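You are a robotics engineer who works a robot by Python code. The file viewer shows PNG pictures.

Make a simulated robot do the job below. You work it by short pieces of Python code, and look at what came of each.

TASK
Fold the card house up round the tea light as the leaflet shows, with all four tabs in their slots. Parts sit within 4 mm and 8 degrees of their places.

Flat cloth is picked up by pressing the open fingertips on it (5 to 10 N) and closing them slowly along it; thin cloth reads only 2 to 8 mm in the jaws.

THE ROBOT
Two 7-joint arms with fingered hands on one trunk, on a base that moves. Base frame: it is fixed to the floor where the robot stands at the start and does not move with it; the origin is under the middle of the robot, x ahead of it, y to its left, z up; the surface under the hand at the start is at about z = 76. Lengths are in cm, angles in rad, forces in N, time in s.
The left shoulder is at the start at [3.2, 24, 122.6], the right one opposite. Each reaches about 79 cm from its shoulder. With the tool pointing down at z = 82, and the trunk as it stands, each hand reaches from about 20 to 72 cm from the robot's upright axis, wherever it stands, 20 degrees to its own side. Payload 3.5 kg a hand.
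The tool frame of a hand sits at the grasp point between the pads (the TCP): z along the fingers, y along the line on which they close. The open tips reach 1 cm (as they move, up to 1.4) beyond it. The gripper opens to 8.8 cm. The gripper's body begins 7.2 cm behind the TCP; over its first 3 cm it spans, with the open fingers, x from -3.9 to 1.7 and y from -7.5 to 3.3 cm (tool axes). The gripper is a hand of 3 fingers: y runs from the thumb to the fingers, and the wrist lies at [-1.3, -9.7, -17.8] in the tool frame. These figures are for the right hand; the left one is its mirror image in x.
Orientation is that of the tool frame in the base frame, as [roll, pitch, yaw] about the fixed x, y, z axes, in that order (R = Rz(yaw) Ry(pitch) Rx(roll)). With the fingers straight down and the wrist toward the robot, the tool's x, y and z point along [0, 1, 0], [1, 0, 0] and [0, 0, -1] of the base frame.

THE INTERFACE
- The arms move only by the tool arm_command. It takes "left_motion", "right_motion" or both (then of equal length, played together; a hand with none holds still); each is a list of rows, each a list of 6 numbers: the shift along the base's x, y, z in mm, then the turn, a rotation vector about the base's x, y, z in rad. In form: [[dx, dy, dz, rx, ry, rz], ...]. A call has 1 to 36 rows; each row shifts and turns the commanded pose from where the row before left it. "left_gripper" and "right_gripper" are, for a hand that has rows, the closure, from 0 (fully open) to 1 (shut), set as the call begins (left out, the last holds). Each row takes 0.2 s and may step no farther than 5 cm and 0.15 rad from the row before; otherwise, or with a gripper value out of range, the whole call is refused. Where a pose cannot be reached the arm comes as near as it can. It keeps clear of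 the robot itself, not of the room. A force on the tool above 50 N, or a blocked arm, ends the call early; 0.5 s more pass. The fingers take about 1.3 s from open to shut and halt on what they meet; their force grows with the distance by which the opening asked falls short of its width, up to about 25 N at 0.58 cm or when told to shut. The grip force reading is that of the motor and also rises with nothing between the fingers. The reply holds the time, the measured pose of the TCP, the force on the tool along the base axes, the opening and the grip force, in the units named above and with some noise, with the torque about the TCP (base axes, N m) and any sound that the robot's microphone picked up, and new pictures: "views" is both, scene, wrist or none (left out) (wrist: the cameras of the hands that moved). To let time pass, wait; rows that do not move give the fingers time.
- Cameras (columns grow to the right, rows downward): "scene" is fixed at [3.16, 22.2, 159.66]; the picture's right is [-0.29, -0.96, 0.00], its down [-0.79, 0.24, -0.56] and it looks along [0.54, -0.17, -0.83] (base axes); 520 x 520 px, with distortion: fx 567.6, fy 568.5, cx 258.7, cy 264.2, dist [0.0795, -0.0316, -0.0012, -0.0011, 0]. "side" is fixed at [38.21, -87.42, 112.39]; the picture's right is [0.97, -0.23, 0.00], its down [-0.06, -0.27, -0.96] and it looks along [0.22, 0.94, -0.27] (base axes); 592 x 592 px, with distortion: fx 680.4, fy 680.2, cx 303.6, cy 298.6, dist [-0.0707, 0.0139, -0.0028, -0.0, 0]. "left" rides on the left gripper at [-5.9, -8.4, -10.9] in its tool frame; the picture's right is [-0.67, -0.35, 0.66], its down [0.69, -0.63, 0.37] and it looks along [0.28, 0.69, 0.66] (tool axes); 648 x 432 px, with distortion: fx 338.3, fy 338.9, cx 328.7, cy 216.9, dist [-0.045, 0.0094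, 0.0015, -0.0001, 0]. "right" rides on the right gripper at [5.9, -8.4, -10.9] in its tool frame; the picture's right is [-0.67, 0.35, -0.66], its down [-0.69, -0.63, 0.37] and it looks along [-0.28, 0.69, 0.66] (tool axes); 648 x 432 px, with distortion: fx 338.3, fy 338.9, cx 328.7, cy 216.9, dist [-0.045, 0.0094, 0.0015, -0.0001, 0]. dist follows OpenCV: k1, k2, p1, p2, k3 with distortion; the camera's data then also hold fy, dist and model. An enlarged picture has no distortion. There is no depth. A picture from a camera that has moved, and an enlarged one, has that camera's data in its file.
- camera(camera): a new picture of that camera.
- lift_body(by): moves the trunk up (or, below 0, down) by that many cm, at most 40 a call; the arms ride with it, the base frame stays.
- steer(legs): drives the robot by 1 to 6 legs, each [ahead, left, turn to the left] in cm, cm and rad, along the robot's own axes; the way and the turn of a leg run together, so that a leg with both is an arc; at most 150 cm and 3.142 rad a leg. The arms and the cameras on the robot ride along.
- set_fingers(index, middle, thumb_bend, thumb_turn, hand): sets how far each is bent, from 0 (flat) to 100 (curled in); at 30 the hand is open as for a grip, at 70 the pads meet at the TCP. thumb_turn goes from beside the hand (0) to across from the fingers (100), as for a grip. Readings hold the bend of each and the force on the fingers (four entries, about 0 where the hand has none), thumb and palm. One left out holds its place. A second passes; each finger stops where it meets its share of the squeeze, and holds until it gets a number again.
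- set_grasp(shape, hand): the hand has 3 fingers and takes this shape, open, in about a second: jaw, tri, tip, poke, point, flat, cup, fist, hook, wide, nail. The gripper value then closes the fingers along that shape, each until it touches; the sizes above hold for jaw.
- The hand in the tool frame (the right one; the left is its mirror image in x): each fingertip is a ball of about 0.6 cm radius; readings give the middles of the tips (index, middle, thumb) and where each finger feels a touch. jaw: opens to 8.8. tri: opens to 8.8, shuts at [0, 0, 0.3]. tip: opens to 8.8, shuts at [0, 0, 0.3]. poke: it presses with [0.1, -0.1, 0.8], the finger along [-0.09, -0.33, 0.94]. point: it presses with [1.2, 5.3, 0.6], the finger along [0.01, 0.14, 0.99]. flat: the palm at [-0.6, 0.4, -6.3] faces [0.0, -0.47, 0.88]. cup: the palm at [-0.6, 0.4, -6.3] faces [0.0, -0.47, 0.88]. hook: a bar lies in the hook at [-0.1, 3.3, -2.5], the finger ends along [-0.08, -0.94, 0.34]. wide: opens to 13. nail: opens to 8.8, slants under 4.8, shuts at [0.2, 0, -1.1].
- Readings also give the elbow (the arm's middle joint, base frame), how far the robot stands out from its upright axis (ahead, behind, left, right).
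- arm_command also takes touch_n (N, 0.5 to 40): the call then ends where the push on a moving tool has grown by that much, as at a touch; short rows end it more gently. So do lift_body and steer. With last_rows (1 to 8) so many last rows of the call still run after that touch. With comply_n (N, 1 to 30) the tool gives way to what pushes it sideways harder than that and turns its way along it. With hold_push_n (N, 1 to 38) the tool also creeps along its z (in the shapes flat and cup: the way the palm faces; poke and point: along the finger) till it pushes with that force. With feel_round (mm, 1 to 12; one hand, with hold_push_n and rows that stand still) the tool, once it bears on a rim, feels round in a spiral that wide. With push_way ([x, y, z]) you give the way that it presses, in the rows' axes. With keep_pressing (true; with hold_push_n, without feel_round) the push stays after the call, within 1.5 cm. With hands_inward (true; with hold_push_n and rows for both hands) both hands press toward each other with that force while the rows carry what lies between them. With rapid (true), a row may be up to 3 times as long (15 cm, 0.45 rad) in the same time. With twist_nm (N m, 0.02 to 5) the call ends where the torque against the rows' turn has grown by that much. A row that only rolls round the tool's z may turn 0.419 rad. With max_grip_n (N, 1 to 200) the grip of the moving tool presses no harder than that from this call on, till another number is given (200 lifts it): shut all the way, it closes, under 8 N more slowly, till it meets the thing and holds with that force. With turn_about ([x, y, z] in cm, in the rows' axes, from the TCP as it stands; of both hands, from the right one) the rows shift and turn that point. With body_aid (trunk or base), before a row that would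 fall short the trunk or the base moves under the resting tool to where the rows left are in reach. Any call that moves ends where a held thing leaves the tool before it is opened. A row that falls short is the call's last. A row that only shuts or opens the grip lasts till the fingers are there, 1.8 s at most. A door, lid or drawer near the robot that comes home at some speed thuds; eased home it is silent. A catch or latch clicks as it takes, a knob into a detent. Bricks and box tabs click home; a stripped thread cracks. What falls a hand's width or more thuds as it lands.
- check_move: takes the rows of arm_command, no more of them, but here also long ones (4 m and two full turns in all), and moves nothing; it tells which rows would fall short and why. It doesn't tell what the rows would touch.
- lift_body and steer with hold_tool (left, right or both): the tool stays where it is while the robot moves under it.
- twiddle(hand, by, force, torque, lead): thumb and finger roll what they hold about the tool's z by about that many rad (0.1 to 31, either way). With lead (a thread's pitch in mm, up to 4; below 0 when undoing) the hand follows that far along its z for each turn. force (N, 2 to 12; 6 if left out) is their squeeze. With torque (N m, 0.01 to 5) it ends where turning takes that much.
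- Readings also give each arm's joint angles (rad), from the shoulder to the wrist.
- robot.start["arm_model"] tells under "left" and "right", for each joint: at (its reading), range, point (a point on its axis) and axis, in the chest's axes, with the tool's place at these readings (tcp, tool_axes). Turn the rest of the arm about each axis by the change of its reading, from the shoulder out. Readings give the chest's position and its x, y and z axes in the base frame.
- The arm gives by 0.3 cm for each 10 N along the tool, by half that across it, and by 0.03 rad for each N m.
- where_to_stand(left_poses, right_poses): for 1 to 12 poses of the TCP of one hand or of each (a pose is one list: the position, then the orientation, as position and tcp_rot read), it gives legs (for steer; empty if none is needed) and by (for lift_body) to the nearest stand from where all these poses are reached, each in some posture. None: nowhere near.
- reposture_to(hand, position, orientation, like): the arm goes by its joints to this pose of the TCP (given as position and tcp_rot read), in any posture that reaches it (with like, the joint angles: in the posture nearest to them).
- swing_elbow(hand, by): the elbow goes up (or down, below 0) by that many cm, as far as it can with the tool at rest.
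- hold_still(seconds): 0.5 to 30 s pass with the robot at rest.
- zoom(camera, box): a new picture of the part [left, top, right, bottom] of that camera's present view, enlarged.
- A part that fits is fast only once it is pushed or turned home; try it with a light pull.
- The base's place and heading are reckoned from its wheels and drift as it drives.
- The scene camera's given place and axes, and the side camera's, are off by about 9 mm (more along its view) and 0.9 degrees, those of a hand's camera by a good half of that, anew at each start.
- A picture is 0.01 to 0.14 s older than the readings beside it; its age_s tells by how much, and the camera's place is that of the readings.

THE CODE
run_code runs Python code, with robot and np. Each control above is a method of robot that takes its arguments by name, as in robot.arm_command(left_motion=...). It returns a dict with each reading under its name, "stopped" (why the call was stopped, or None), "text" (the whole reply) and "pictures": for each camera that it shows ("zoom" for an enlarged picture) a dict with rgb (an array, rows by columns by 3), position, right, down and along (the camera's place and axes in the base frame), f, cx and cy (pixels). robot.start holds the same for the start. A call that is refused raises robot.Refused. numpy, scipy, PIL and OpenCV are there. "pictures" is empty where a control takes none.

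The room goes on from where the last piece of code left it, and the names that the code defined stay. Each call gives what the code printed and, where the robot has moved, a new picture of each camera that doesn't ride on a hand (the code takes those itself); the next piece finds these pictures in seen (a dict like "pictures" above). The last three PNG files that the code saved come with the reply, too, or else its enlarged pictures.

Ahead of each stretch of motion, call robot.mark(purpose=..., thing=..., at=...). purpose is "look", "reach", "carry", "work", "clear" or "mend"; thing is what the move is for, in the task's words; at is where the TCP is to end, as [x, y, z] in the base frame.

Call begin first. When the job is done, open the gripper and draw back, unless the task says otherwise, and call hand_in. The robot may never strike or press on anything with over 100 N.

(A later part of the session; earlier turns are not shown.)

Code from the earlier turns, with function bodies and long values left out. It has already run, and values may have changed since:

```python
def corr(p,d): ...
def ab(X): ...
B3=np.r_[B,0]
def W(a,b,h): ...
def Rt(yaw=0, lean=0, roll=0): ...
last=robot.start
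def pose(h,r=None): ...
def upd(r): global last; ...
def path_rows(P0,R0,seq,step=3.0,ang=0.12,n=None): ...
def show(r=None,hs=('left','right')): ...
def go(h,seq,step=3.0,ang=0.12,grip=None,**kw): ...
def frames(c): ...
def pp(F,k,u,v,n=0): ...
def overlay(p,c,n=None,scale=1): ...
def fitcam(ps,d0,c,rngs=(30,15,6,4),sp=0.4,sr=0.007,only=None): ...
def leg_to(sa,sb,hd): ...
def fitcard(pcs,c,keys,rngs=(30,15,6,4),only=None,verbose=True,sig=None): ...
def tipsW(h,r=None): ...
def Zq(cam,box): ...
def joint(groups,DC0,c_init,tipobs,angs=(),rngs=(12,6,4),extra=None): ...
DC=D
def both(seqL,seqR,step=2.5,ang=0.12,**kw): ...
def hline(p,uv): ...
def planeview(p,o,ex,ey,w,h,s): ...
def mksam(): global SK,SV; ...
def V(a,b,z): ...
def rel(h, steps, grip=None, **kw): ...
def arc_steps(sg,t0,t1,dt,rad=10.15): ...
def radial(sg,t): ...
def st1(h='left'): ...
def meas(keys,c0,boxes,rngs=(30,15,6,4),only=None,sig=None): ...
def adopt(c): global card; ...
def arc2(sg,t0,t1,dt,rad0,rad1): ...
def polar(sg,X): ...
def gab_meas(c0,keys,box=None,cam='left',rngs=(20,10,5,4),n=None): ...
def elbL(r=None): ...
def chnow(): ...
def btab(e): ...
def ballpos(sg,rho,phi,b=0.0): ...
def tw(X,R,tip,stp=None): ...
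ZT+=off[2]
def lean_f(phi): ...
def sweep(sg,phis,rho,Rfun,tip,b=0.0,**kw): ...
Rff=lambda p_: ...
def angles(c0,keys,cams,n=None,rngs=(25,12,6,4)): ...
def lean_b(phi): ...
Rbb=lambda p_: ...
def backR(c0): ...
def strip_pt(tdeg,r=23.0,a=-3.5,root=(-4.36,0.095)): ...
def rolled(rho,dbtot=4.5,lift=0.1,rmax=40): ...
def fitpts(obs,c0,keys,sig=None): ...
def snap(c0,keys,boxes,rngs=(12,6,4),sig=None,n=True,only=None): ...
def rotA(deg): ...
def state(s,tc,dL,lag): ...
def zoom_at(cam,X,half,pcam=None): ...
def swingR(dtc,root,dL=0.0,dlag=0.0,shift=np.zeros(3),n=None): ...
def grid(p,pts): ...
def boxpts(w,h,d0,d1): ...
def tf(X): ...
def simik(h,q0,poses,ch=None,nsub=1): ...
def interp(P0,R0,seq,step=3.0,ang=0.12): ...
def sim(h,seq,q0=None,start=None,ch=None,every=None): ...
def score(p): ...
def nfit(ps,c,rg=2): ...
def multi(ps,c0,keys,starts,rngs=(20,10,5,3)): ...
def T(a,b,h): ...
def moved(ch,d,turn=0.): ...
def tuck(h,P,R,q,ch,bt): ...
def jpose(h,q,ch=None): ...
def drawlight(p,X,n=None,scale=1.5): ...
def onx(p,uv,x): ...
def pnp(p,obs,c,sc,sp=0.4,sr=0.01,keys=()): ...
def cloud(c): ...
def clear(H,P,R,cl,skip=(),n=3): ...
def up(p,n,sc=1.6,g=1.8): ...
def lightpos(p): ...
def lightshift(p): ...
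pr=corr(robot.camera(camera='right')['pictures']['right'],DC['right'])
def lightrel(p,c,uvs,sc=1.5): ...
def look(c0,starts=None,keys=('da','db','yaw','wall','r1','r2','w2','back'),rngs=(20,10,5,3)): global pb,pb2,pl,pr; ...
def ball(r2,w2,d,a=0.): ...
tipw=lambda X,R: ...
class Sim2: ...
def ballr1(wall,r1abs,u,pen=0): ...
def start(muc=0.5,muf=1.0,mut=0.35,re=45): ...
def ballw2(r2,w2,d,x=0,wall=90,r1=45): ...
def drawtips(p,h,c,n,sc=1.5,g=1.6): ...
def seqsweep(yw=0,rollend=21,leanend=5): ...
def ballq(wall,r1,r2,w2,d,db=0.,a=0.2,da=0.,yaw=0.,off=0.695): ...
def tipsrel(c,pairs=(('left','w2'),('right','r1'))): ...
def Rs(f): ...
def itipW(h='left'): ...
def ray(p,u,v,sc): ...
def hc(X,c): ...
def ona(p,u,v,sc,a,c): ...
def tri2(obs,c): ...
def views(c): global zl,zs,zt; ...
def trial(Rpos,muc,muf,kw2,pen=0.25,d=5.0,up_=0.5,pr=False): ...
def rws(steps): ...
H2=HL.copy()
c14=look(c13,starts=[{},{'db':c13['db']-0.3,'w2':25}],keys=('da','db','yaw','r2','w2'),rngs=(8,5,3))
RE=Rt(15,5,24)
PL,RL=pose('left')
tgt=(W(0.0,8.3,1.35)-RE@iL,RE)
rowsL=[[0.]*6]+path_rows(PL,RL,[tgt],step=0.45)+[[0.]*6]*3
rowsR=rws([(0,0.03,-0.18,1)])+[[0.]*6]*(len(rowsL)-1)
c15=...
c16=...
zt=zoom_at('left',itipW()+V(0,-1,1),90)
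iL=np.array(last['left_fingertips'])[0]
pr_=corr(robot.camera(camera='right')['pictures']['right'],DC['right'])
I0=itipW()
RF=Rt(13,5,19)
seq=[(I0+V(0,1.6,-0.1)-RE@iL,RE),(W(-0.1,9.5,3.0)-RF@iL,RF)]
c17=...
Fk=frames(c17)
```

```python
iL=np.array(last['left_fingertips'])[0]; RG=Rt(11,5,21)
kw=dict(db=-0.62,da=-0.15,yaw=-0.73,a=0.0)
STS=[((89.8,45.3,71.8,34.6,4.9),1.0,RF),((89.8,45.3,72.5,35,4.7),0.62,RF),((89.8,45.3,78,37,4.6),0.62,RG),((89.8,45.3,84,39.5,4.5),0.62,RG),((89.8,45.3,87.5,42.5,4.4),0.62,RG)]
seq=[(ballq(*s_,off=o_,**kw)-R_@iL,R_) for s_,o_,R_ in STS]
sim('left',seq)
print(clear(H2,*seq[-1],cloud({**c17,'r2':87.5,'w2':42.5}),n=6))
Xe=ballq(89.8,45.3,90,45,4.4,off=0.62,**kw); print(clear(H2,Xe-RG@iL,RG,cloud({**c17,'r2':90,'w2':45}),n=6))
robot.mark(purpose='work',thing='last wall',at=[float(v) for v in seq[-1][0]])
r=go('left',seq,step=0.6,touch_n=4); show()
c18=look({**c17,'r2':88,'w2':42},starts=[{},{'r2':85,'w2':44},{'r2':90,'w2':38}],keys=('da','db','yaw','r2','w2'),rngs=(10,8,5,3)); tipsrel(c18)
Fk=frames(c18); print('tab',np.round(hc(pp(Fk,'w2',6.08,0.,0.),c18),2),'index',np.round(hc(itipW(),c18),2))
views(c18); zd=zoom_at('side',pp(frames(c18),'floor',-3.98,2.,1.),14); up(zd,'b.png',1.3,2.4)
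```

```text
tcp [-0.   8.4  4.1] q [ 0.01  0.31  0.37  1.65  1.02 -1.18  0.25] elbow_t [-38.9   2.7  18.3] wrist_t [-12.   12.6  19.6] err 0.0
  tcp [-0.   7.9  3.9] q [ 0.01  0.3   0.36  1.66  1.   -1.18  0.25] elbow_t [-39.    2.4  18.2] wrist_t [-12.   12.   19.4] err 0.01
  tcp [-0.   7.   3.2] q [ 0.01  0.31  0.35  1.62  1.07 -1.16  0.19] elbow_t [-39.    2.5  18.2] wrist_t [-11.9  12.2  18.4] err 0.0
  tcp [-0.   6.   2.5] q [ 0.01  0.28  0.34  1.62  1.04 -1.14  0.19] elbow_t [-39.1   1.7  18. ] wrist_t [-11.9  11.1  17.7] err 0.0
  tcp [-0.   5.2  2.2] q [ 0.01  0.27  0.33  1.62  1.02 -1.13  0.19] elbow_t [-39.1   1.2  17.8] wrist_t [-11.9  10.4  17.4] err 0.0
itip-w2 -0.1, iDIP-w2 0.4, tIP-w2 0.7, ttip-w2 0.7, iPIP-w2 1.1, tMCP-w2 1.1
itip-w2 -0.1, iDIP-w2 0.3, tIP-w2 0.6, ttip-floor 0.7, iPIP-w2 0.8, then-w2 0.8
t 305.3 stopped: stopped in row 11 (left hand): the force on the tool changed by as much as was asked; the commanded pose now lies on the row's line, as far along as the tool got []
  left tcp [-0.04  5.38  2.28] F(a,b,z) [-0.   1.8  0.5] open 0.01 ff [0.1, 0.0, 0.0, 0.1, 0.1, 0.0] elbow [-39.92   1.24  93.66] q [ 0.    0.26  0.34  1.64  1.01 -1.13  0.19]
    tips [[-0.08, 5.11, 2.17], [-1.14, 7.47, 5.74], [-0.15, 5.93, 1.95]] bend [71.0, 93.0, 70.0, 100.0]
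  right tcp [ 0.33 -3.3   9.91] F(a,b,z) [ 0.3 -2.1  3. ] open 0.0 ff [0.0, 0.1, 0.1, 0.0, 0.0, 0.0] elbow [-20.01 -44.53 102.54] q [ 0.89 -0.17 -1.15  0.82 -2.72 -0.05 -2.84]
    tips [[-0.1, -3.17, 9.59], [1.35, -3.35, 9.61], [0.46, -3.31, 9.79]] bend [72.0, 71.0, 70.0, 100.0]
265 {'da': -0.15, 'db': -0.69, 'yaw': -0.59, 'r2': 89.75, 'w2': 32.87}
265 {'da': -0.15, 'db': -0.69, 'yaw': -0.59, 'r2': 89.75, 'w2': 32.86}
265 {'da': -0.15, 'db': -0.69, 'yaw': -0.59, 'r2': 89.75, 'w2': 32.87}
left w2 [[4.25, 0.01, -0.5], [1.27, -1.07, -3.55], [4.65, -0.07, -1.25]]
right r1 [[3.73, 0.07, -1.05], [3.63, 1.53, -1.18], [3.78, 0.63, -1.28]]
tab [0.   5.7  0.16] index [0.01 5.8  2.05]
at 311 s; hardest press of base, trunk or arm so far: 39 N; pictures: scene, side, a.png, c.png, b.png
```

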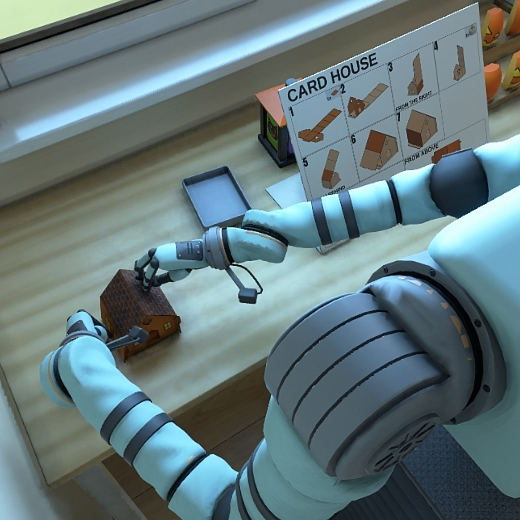

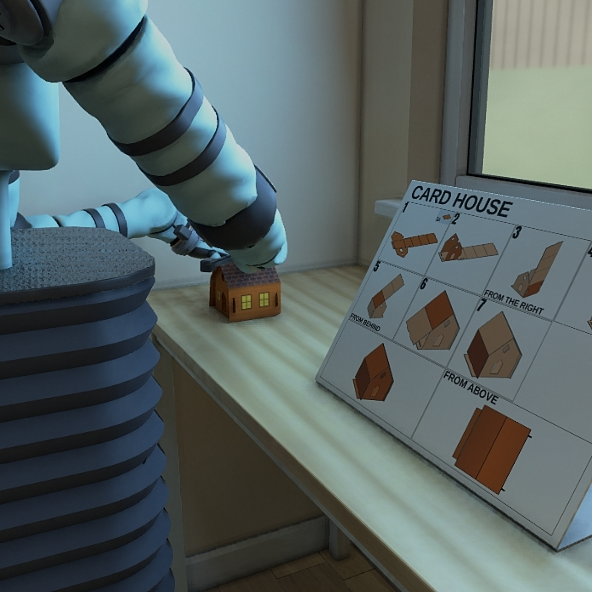

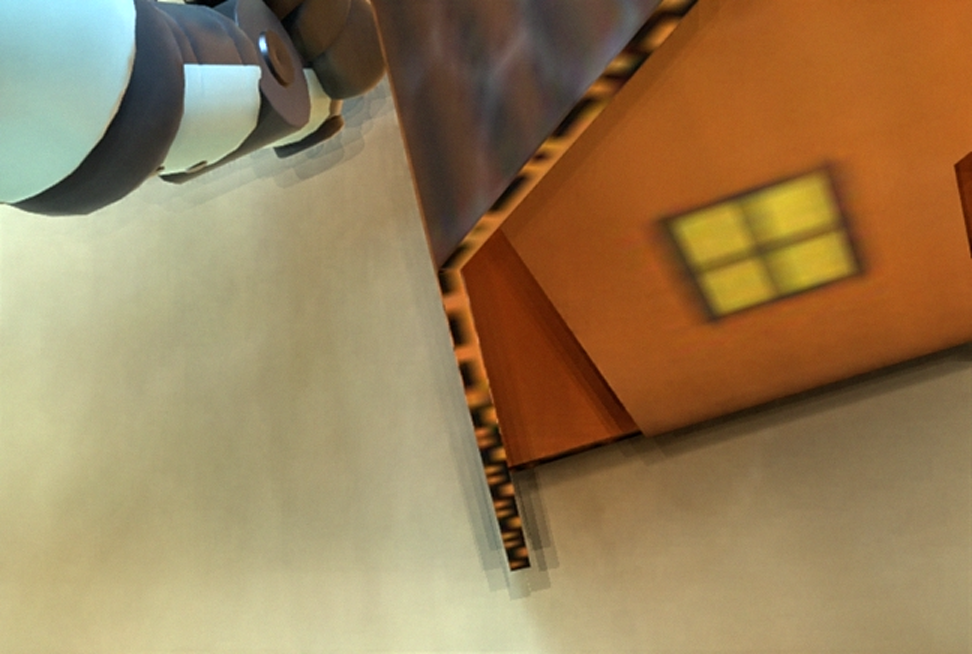

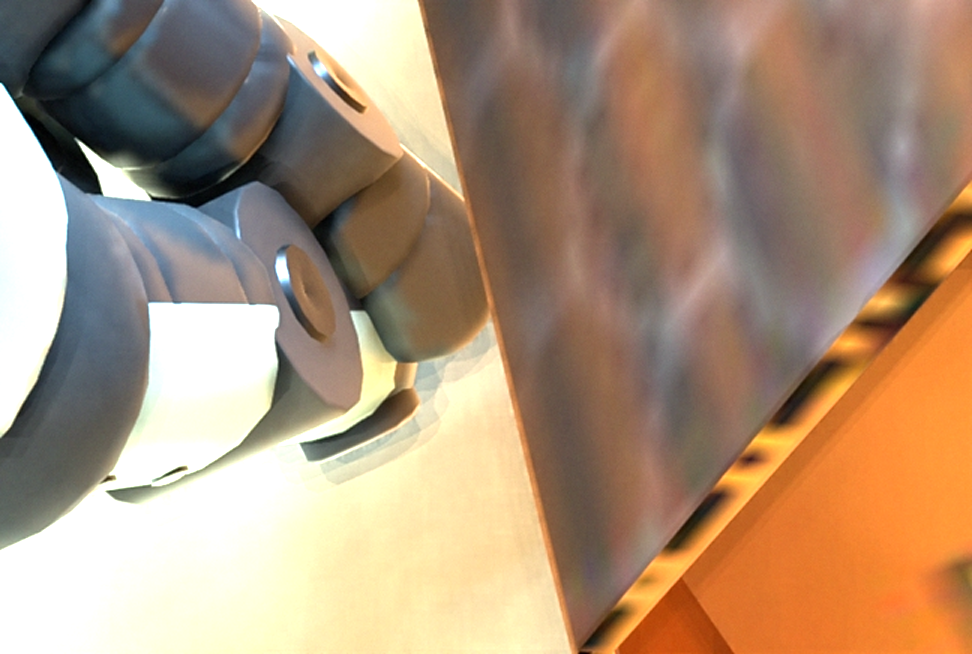

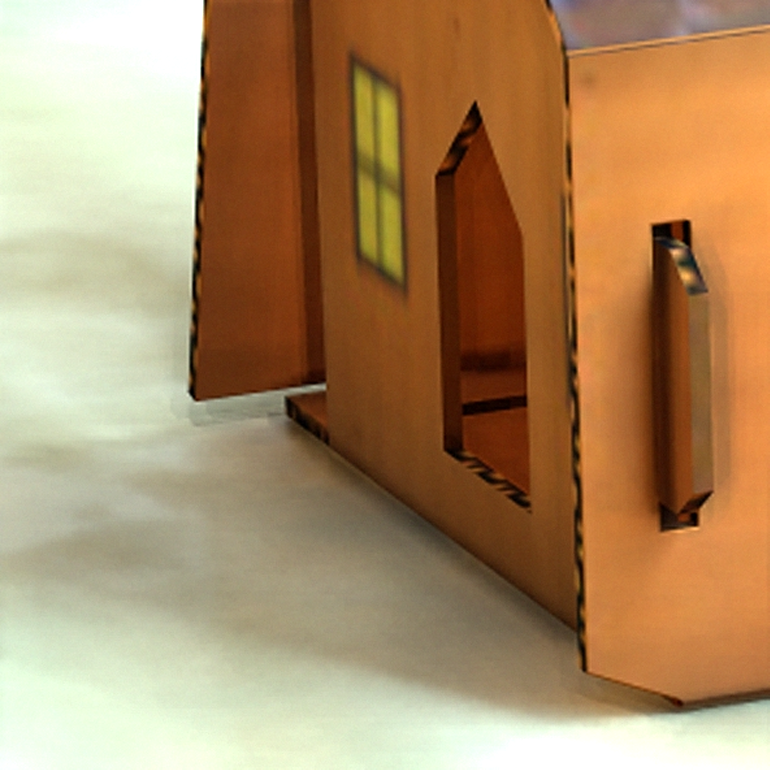

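```python
iL=np.array(last['left_fingertips'])[0]; RH=Rt(15,5,27); db=-0.69
seq=[(W(-0.1,6.6+db,1.5)-RG@iL,RG,0.6),(W(-0.1,8.75+db,1.32)-RH@iL,RH,0.55)]
sim('left',seq+[(W(-0.1,6.5+db,1.32)-RH@iL,RH)])
robot.mark(purpose='mend',thing='last wall',at=[float(v) for v in seq[-1][0]])
r=go('left',seq,ang=0.05); show()
pr_=corr(robot.camera(camera='right')['pictures']['right'],DC['right']); cq=multi([pr_],{**c18,'r2':73,'w2':34},['r2','w2'],[{},{'r2':80}],rngs=(12,8,5,3))
if cq['r2']<78:
    tg=W(-0.1,6.7+db,1.32)-RH@iL
    robot.mark(purpose='work',thing='last wall (crease it)',at=[float(v) for v in tg])
    r=go('left',[(tg,RH)],step=0.4,touch_n=7); show()
c19=look({**c18,'r2':69,'w2':56},starts=[{},{'r2':72,'w2':50},{'r2':78,'w2':38},{'r2':65,'w2':60}],keys=('da','db','yaw','r2','w2'),rngs=(15,8,5,3)); tipsrel(c19)
Fk=frames(c19); print('edge',np.round(hc(pp(Fk,'w2',5.88,0.,0.),c19),2),'index',np.round(hc(itipW(),c19),2))
zt=zoom_at('left',itipW()+V(0,-1,1),90); up(zt,'c.png',1.5,2.2)
```

```text
tcp [-0.1  6.2  1.6] q [ 0.01  0.28  0.34  1.58  1.04 -1.11  0.15] elbow_t [-38.9   1.6  18. ] wrist_t [-11.9  11.3  16.8] err 0.0
  tcp [-0.1  8.3  1.4] q [ 0.02  0.31  0.4   1.5   1.18 -1.08  0.11] elbow_t [-38.8   2.5  18.3] wrist_t [-12.7  14.2  15.8] err 0.0
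  tcp [-0.1  6.1  1.4] q [ 0.01  0.26  0.37  1.55  1.11 -1.07  0.15] elbow_t [-39.2   1.2  17.8] wrist_t [-12.7  12.   15.8] err 0.0
t 312.6 stopped: None []
  left tcp [-0.13  8.38  1.33] F(a,b,z) [ 0.4 -0.1  2.7] open 0.01 ff [0.1, 0.0, 0.0, 0.0, 0.1, 0.1] elbow [-39.65   2.78  94.09] q [ 0.01  0.31  0.39  1.51  1.19 -1.07  0.11]
    tips [[-0.15, 8.11, 1.25], [-1.45, 10.78, 4.5], [-0.26, 8.88, 0.94]] bend [71.0, 93.0, 70.0, 100.0]
  right tcp [ 0.37 -3.31  9.92] F(a,b,z) [ 0.6 -1.6  0.6] open 0.0 ff [0.0, 0.1, 0.0, 0.0, 0.1, 0.0] elbow [-20.01 -44.53 102.54] q [ 0.89 -0.17 -1.15  0.82 -2.72 -0.05 -2.84]
    tips [[-0.07, -3.06, 9.71], [1.39, -3.36, 9.62], [0.5, -3.32, 9.8]] bend [72.0, 71.0, 70.0, 100.0]
74 {'r2': 72.92, 'w2': 31.19}
74 {'r2': 72.92, 'w2': 31.19}
t 314.6 stopped: None []
  left tcp [-0.06  6.24  1.38] F(a,b,z) [-0.   0.7 -1.6] open 0.01 ff [0.0, 0.1, 0.1, 0.0, 0.0, 0.0] elbow [-40.37   1.72  93.81] q [-0.    0.27  0.36  1.57  1.11 -1.07  0.16]
    tips [[-0.08, 5.97, 1.3], [-1.35, 8.61, 4.58], [-0.19, 6.75, 0.99]] bend [71.0, 93.0, 70.0, 100.0]
  right tcp [ 0.44 -3.3   9.96] F(a,b,z) [-0.8 -1.4  1.9] open 0.0 ff [0.1, 0.0, 0.0, 0.0, 0.0, 0.1] elbow [-20.21 -44.58 102.68] q [ 0.89 -0.17 -1.15  0.82 -2.72 -0.04 -2.84]
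    tips [[0.01, -3.05, 9.75], [1.47, -3.35, 9.66], [0.57, -3.31, 9.84]] bend [72.0, 71.0, 70.0, 100.0]
278 {'da': -0.12, 'db': -0.6, 'yaw': -1.6, 'r2': 70.15, 'w2': 56.57}
277 {'da': -0.12, 'db': -0.6, 'yaw': -1.6, 'r2': 70.15, 'w2': 56.56}
276 {'da': -0.12, 'db': -0.6, 'yaw': -1.6, 'r2': 70.15, 'w2': 56.56}
left w2 [[6.72, -0.14, 0.01], [3.84, -1.49, -3.03], [7.13, -0.27, -0.71]]
right r1 [[3.86, 0.2, -1.13], [3.61, 1.66, -1.26], [3.75, 0.77, -1.38]]
edge [0.   6.45 2.01] index [-0.14  6.56  1.18]
at 318 s; hardest press of base, trunk or arm so far: 39 N; pictures: scene, side, a.png, b.png, c.png
```

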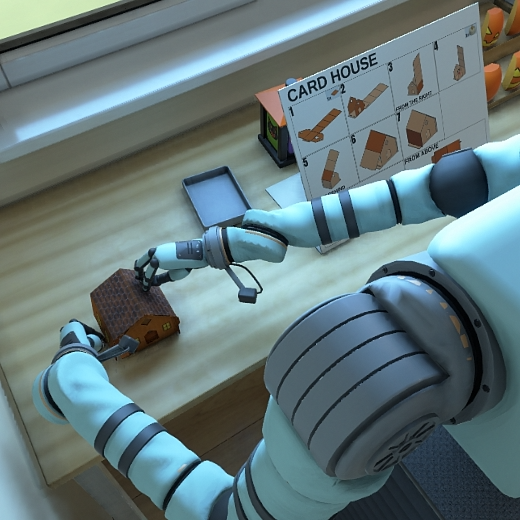

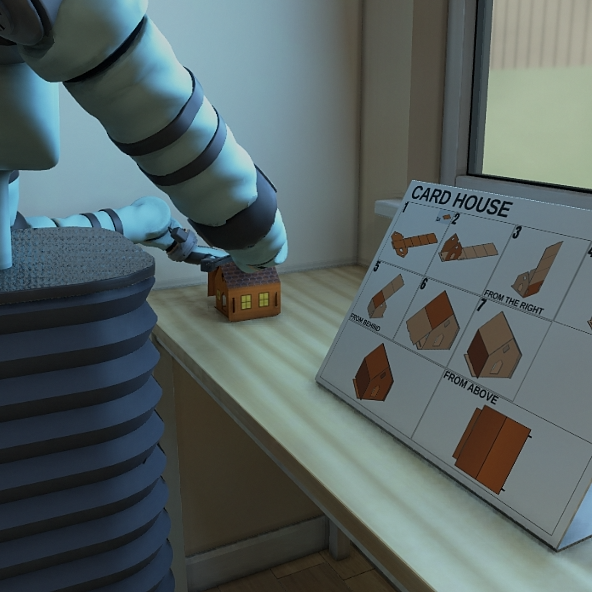

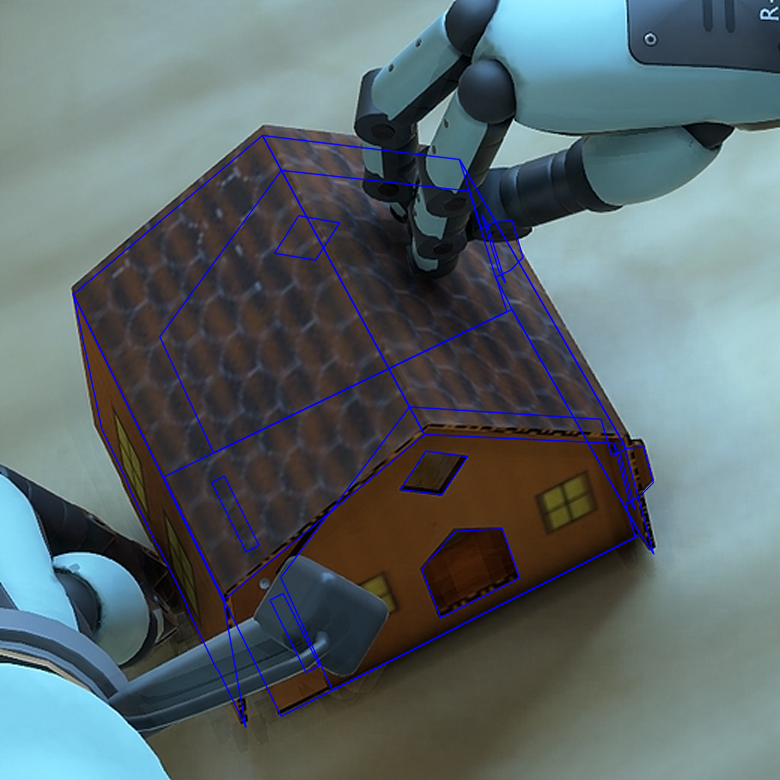

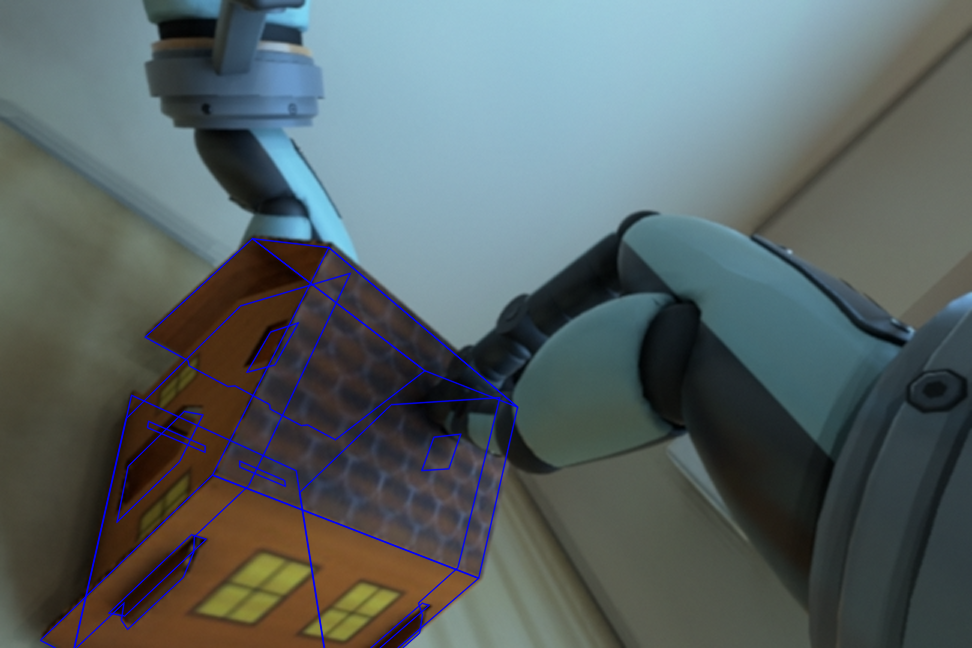

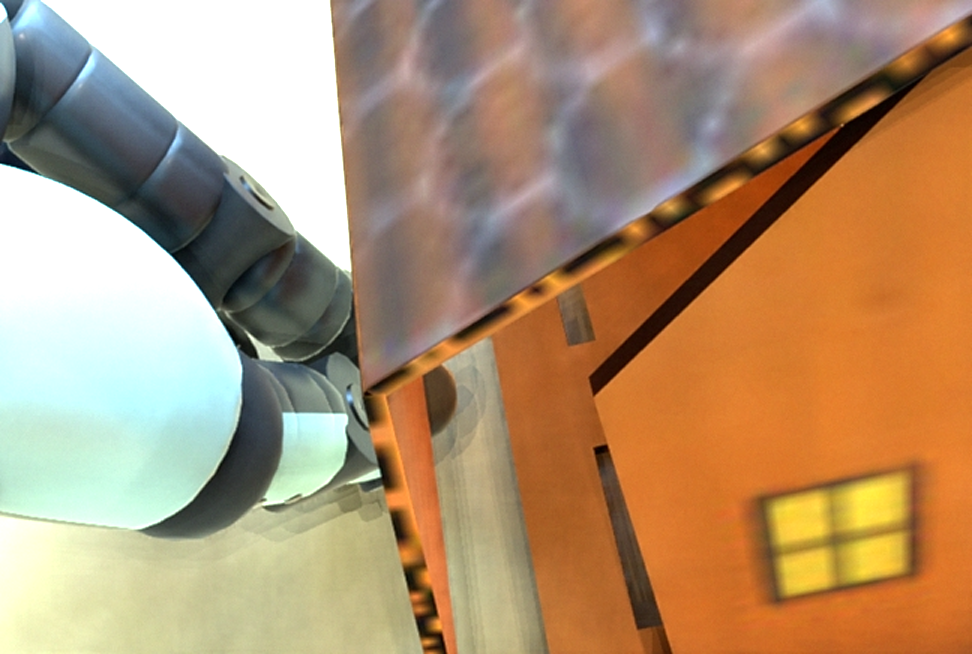

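```python
iL=np.array(last['left_fingertips'])[0]; db=-0.6
robot.mark(purpose='work',thing='last wall (crease it)',at=[float(v) for v in pose('left')[0]+V(0,-0.3,0.03)])
r=rel('left',[(0,-0.3,0.03,2),(0,0,0,22)]); show()
pr_=corr(robot.camera(camera='right')['pictures']['right'],DC['right']); cq=multi([pr_],{**c19,'r2':70,'w2':59},['r1','r2','w2'],[{},{'r2':68}],rngs=(8,5,3))
I0=itipW()
seq=[(W(-0.1,8.2+db,1.4)-RH@iL,RH),(W(-0.1,9.0+db,2.3)-Rt(13,5,24)@iL,Rt(13,5,24)),(W(-0.1,8.9+db,3.3)-RG@iL,RG)]
sim('left',seq)
robot.mark(purpose='reach',thing='last wall',at=[float(v) for v in seq[-1][0]])
r=go('left',seq,step=0.6,ang=0.05); show()
c20=look({**c19,'r2':72,'w2':41},starts=[{},{'r2':74,'w2':36},{'r2':68,'w2':45}],keys=('da','db','yaw','r2','w2'),rngs=(15,8,5,3)); tipsrel(c20)
Fk=frames(c20); print('edge',np.round(hc(pp(Fk,'w2',5.88,0.,0.),c20),2),'index',np.round(hc(itipW(),c20),2))
```

```text
t 322.8 stopped: None []
  left tcp [-0.07  5.93  1.69] F(a,b,z) [-1.2  0.7 -0.2] open 0.01 ff [0.1, 0.0, 0.0, 0.0, 0.0, 0.0] elbow [-39.92   1.49  93.7 ] q [-0.    0.26  0.36  1.58  1.1  -1.07  0.17]
    tips [[-0.09, 5.66, 1.61], [-1.36, 8.3, 4.89], [-0.3, 6.44, 1.18]] bend [71.0, 93.0, 70.0, 100.0]
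  right tcp [ 0.44 -3.29  9.94] F(a,b,z) [-0.2 -1.2  1.7] open 0.0 ff [0.0, 0.0, 0.0, 0.0, 0.1, 0.1] elbow [-20.21 -44.58 102.68] q [ 0.89 -0.17 -1.15  0.82 -2.72 -0.05 -2.84]
    tips [[0.01, -3.04, 9.73], [1.47, -3.34, 9.64], [0.57, -3.3, 9.82]] bend [72.0, 71.0, 70.0, 100.0]
74 {'r1': 45.65, 'r2': 70.89, 'w2': 57.28}
74 {'r1': 45.63, 'r2': 70.91, 'w2': 57.26}
  tcp [-0.1  7.9  1.5] q [ 0.01  0.31  0.38  1.51  1.16 -1.07  0.12] elbow_t [-39.    2.5  18.3] wrist_t [-12.7  13.8  15.8] err 0.0
  tcp [-0.1  8.7  2.4] q [ 0.02  0.34  0.37  1.54  1.15 -1.11  0.14] elbow_t [-38.9   3.3  18.6] wrist_t [-12.3  14.2  17.2] err 0.0
  tcp [-0.1  8.6  3.4] q [ 0.01  0.35  0.36  1.59  1.11 -1.15  0.18] elbow_t [-38.9   3.7  18.7] wrist_t [-11.9  13.7  18.6] err 0.0
t 325.2 stopped: None []
  left tcp [0.22 8.58 3.06] F(a,b,z) [-0.5 -0.8 -0.6] open 0.01 ff [0.1, 0.0, 0.0, 0.0, 0.1, 0.0] elbow [-39.24   3.6   94.54] q [ 0.01  0.34  0.37  1.59  1.12 -1.15  0.16]
    tips [[0.18, 8.31, 2.96], [-0.89, 10.71, 6.49], [0.01, 9.15, 2.6]] bend [71.0, 93.0, 70.0, 100.0]
  right tcp [ 0.47 -3.29  9.91] F(a,b,z) [1.  0.2 0.5] open 0.0 ff [0.0, 0.0, 0.0, 0.0, 0.0, 0.0] elbow [-19.9  -44.63 102.57] q [ 0.89 -0.17 -1.15  0.82 -2.72 -0.04 -2.85]
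    tips [[0.03, -3.03, 9.7], [1.49, -3.34, 9.61], [0.6, -3.29, 9.79]] bend [72.0, 71.0, 70.0, 100.0]
326 {'da': -0.13, 'db': -0.58, 'yaw': -1.59, 'r2': 71.94, 'w2': 42.97}
324 {'da': -0.13, 'db': -0.58, 'yaw': -1.6, 'r2': 71.94, 'w2': 42.99}
323 {'da': -0.13, 'db': -0.58, 'yaw': -1.59, 'r2': 71.93, 'w2': 42.94}
left w2 [[5.68, 0.07, -1.51], [3.17, -1.07, -4.95], [6.3, -0.13, -2.17]]
right r1 [[3.82, 0.23, -1.1], [3.58, 1.7, -1.23], [3.72, 0.8, -1.34]]
edge [-0.    7.54  2.13] index [0.07 8.9  2.83]
at 326 s; hardest press of base, trunk or arm so far: 39 N; pictures: scene, side, a.png, b.png, c.png
```

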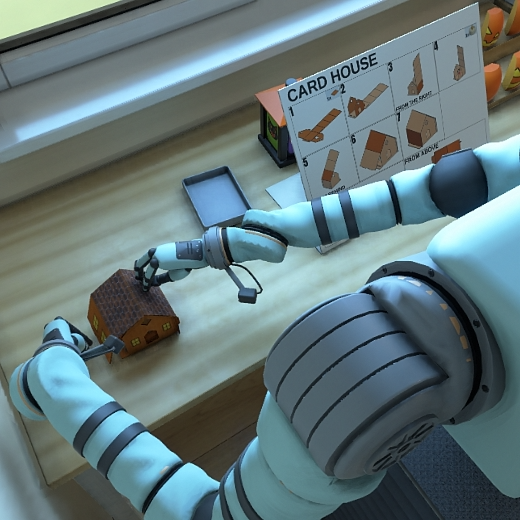

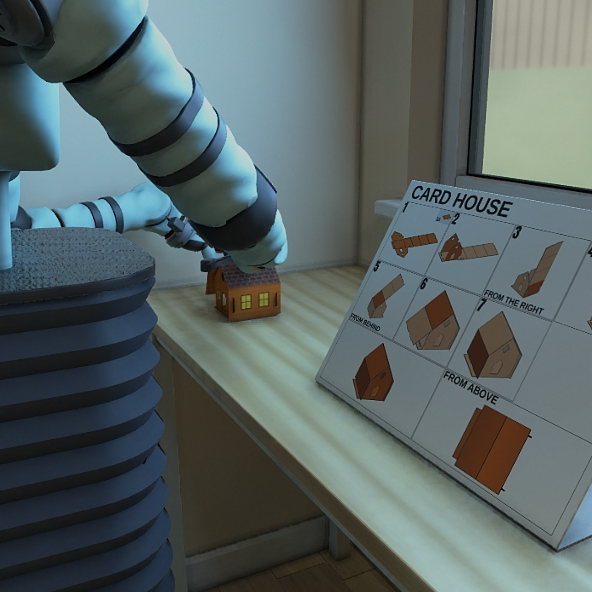

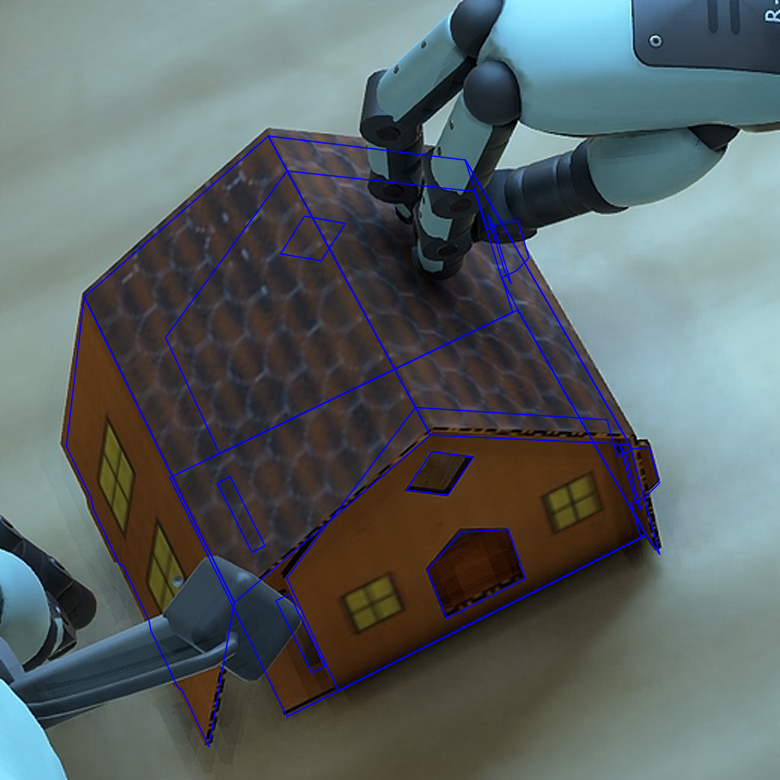

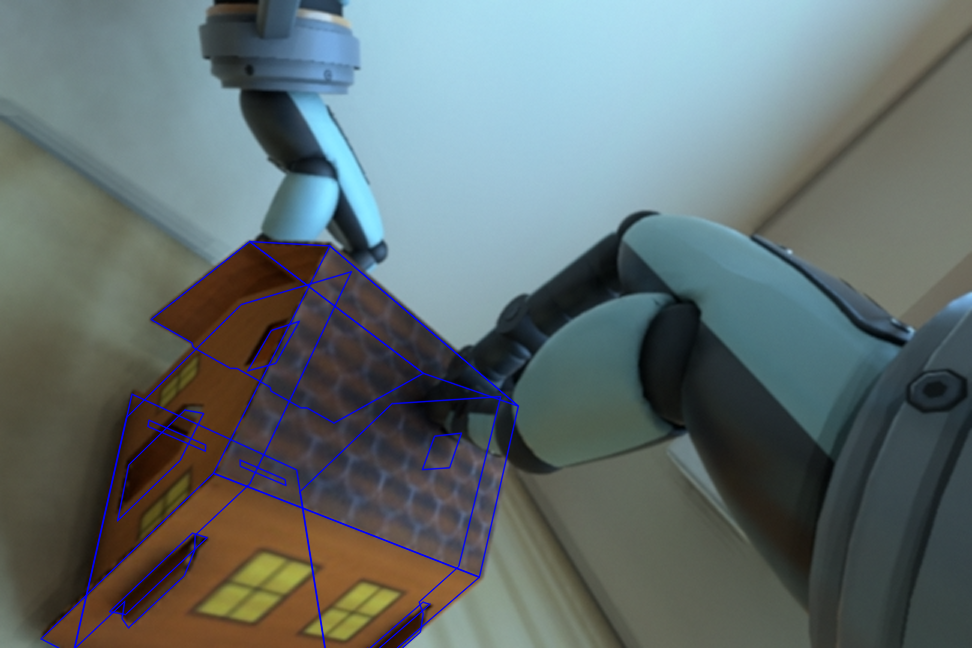

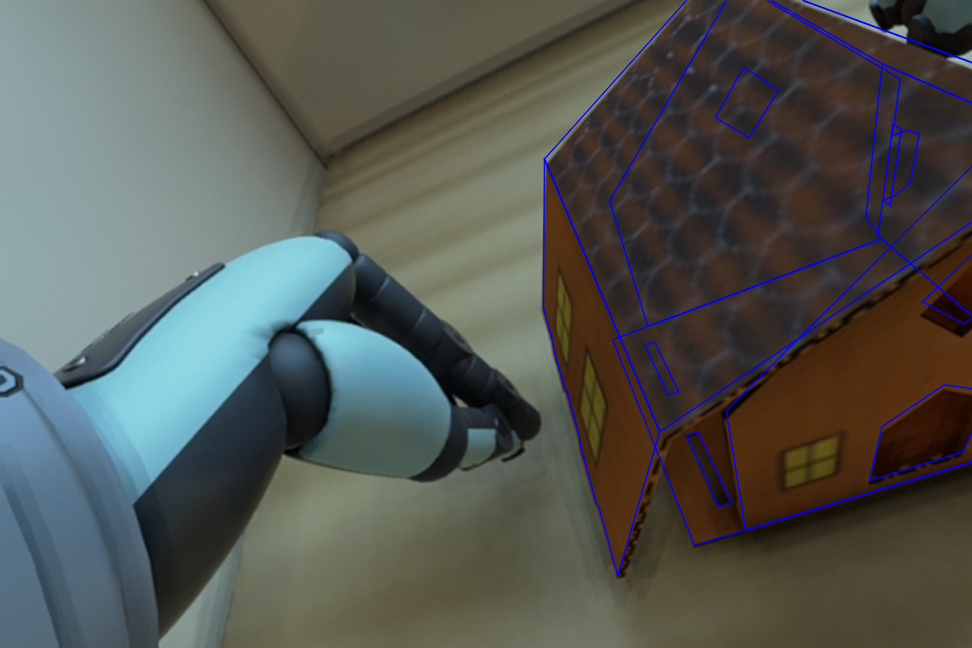

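```python
iL=np.array(last['left_fingertips'])[0]
kw=dict(db=-0.6,da=-0.13,yaw=-1.6,a=0.1)
STS=[((89.8,45.3,72,43,4.85),0.85,RG),((89.8,45.3,79,43,4.7),0.6,RG),((89.8,45.3,86,44,4.6),0.58,RG),((89.8,45.3,88,48.5,4.5),0.55,RG)]
seq=[(ballq(*s_,off=o_,**kw)-R_@iL,R_,st) for (s_,o_,R_),st in zip(STS,(0.7,0.6,0.5,0.25))]
for w in seq: print(np.round(ab(w[0]+w[1]@iL)[0]-[0,0,ZT],2))
robot.mark(purpose='work',thing='last wall',at=[float(v) for v in seq[-1][0]])
r=go('left',seq,touch_n=4); show(); print([l for l in r['text'].split('\n') if 'sound' in l or 'click' in l])
c21=look({**c20,'r2':89,'w2':46},starts=[{},{'r2':86,'w2':46},{'r2':90,'w2':40}],keys=('da','db','yaw','r2','w2'),rngs=(10,8,5,3)); tipsrel(c21)
Fk=frames(c21); print('tab',np.round(hc(pp(Fk,'w2',6.08,0.,0.),c21),2),'index',np.round(hc(itipW(),c21),2))
views(c21); zd=zoom_at('side',pp(frames(c21),'floor',-3.98,2.,1.),14); up(zd,'b.png',1.3,2.4)
zr=zoom_at('right',pp(frames(c21),'floor',3.98,4.4,2.),45); up(zr,'c.png',1.5,2.4)
```

```text
[0.19 7.37 3.5 ]
[0.16 6.17 2.67]
[0.13 5.05 1.99]
[0.11 4.36 1.85]
t 329.1 stopped: None []
  left tcp [-0.09  4.71  2.  ] F(a,b,z) [0.  1.6 0.8] open 0.01 ff [0.1, 0.0, 0.1, 0.0, 0.0, 0.1] elbow [-39.99   1.42  93.71] q [-0.01  0.26  0.31  1.65  1.   -1.12  0.2 ]
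    tips [[-0.13, 4.44, 1.89], [-1.18, 6.8, 5.46], [-0.3, 5.28, 1.55]] bend [71.0, 93.0, 70.0, 100.0]
  right tcp [ 0.44 -3.29  9.91] F(a,b,z) [ 0.8 -0.9  0.6] open 0.0 ff [0.1, 0.1, 0.1, 0.0, 0.0, 0.1] elbow [-19.9  -44.63 102.57] q [ 0.89 -0.17 -1.15  0.82 -2.72 -0.04 -2.85]
    tips [[0.01, -3.1, 9.61], [1.47, -3.34, 9.61], [0.57, -3.3, 9.79]] bend [72.0, 71.0, 70.0, 100.0]
[]
280 {'da': -0.15, 'db': -0.61, 'yaw': -1.39, 'r2': 87.92, 'w2': 46.45}
278 {'da': -0.16, 'db': -0.61, 'yaw': -1.38, 'r2': 87.97, 'w2': 46.35}
269 {'da': -0.14, 'db': -0.62, 'yaw': -1.44, 'r2': 87.74, 'w2': 46.7}
left w2 [[4.48, -0.1, -0.47], [0.93, -1.21, -2.83], [4.83, -0.29, -1.29]]
right r1 [[3.74, 0.22, -1.06], [3.59, 1.69, -1.21], [3.74, 0.79, -1.32]]
tab [0.   4.6  0.16] index [-0.1   5.05  1.77]
at 335 s; hardest press of base, trunk or arm so far: 39 N; pictures: scene, side, a.png, b.png, c.png
```

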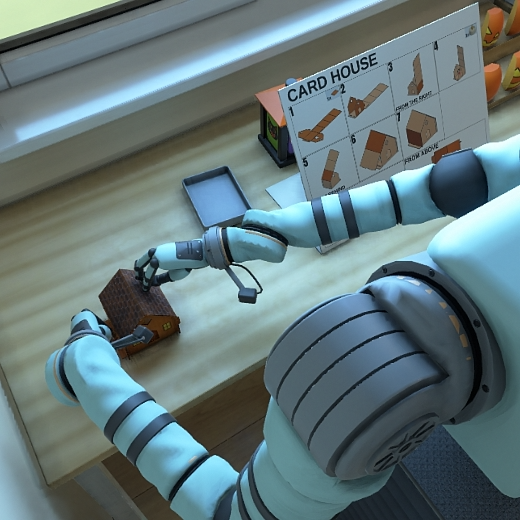

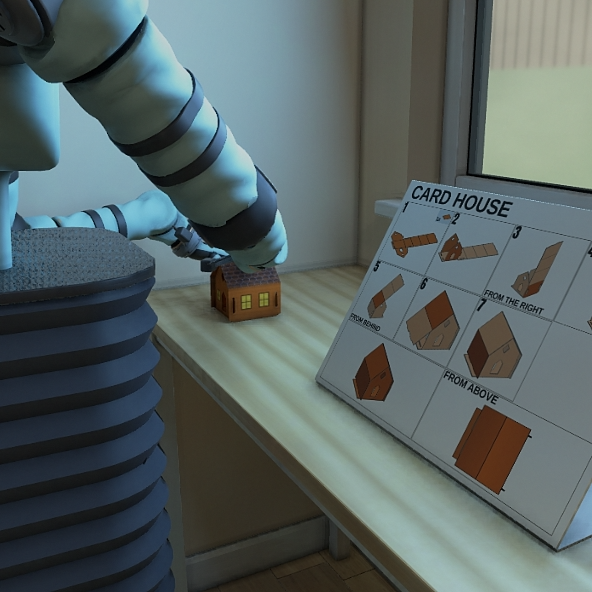

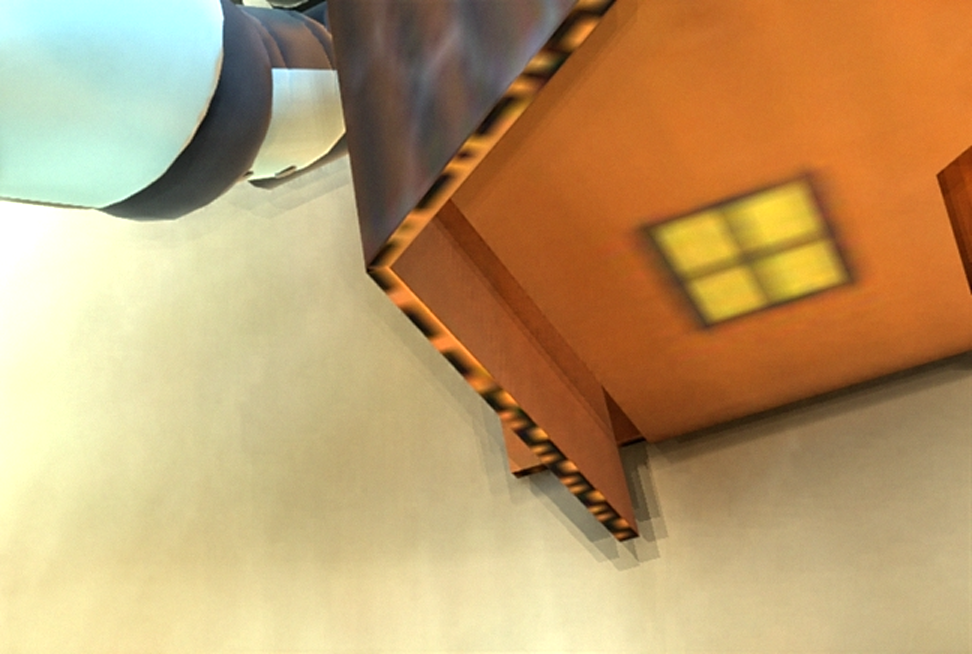

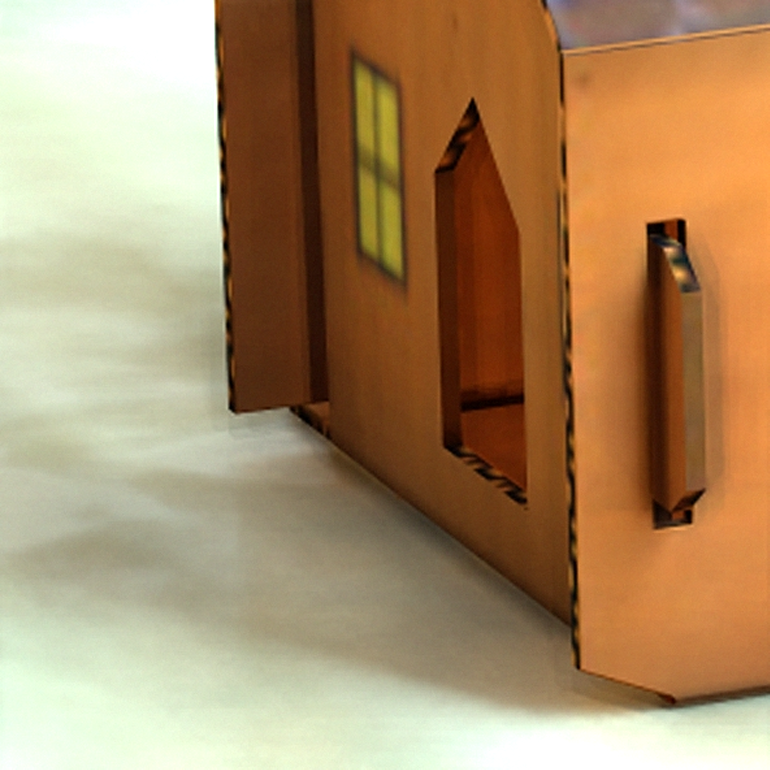

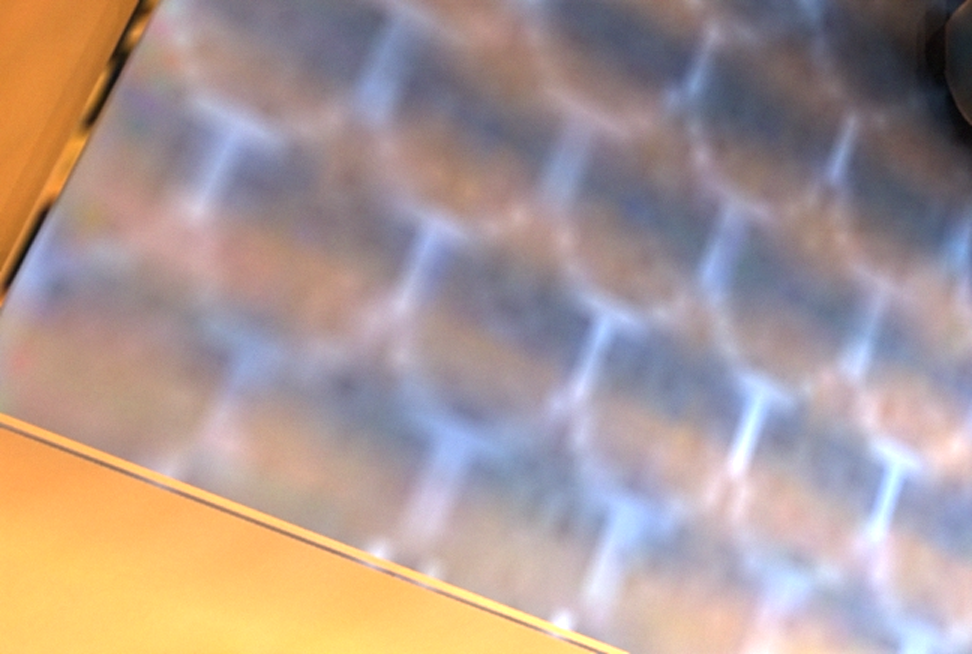

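```python
robot.mark(purpose='work',thing='last wall tabs into the floor slots',at=[float(v) for v in pose('left')[0]+V(0,-0.35,-0.2)])
r=rel('left',[(0,0,0.03,4),(0,0,-0.25,3),(0,0,0,1)],hold_push_n=2.5,push_way=[float(v) for v in -B3]); show(); print([l for l in r['text'].split('\n') if 'sound' in l or 'click' in l])
c22=look({**c21,'r2':90,'w2':45},starts=[{},{'r2':88,'w2':48}],keys=('da','db','yaw','r2','w2'),rngs=(8,5,3)); tipsrel(c22)
Fk=frames(c22); print('tab',np.round(hc(pp(Fk,'w2',6.08,0.,0.),c22),2),'index',np.round(hc(itipW(),c22),2))
views(c22); zd=zoom_at('side',pp(frames(c22),'floor',-3.98,2.,1.),14); up(zd,'b.png',1.3,2.4); up(pr,'c.png',1.5,2.0)
```

```text
t 337.4 stopped: None [('heard', 'click, click')]
  left tcp [0.09 4.43 1.71] F(a,b,z) [-0.5  1.5  0.1] open 0.01 ff [0.0, 0.0, 0.0, 0.0, 0.0, 0.0] elbow [-39.97   0.85  93.65] q [-0.01  0.25  0.31  1.64  0.99 -1.11  0.2 ]
    tips [[0.05, 4.17, 1.6], [-1.0, 6.52, 5.17], [-0.13, 5.0, 1.26]] bend [71.0, 93.0, 70.0, 100.0]
  right tcp [ 0.44 -3.3   9.92] F(a,b,z) [-0.9  0.   0.6] open 0.0 ff [0.0, 0.0, 0.0, 0.0, 0.1, 0.1] elbow [-19.9  -44.63 102.57] q [ 0.89 -0.17 -1.15  0.82 -2.72 -0.04 -2.85]
    tips [[0.0, -3.11, 9.62], [1.47, -3.35, 9.62], [0.57, -3.31, 9.8]] bend [72.0, 71.0, 70.0, 100.0]
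['heard: click, click']
312 {'da': -0.15, 'db': -0.68, 'yaw': -1.23, 'r2': 89.04, 'w2': 47.13}
304 {'da': -0.15, 'db': -0.68, 'yaw': -1.22, 'r2': 89.11, 'w2': 47.01}
left w2 [[4.66, 0.09, -0.49], [1.04, -1.0, -2.75], [4.99, -0.1, -1.33]]
right r1 [[3.79, 0.21, -1.03], [3.64, 1.68, -1.18], [3.78, 0.78, -1.29]]
tab [0.   4.32 0.08] index [0.09 4.85 1.48]
at 343 s; hardest press of base, trunk or arm so far: 39 N; pictures: scene, side, a.png, b.png, c.png
```

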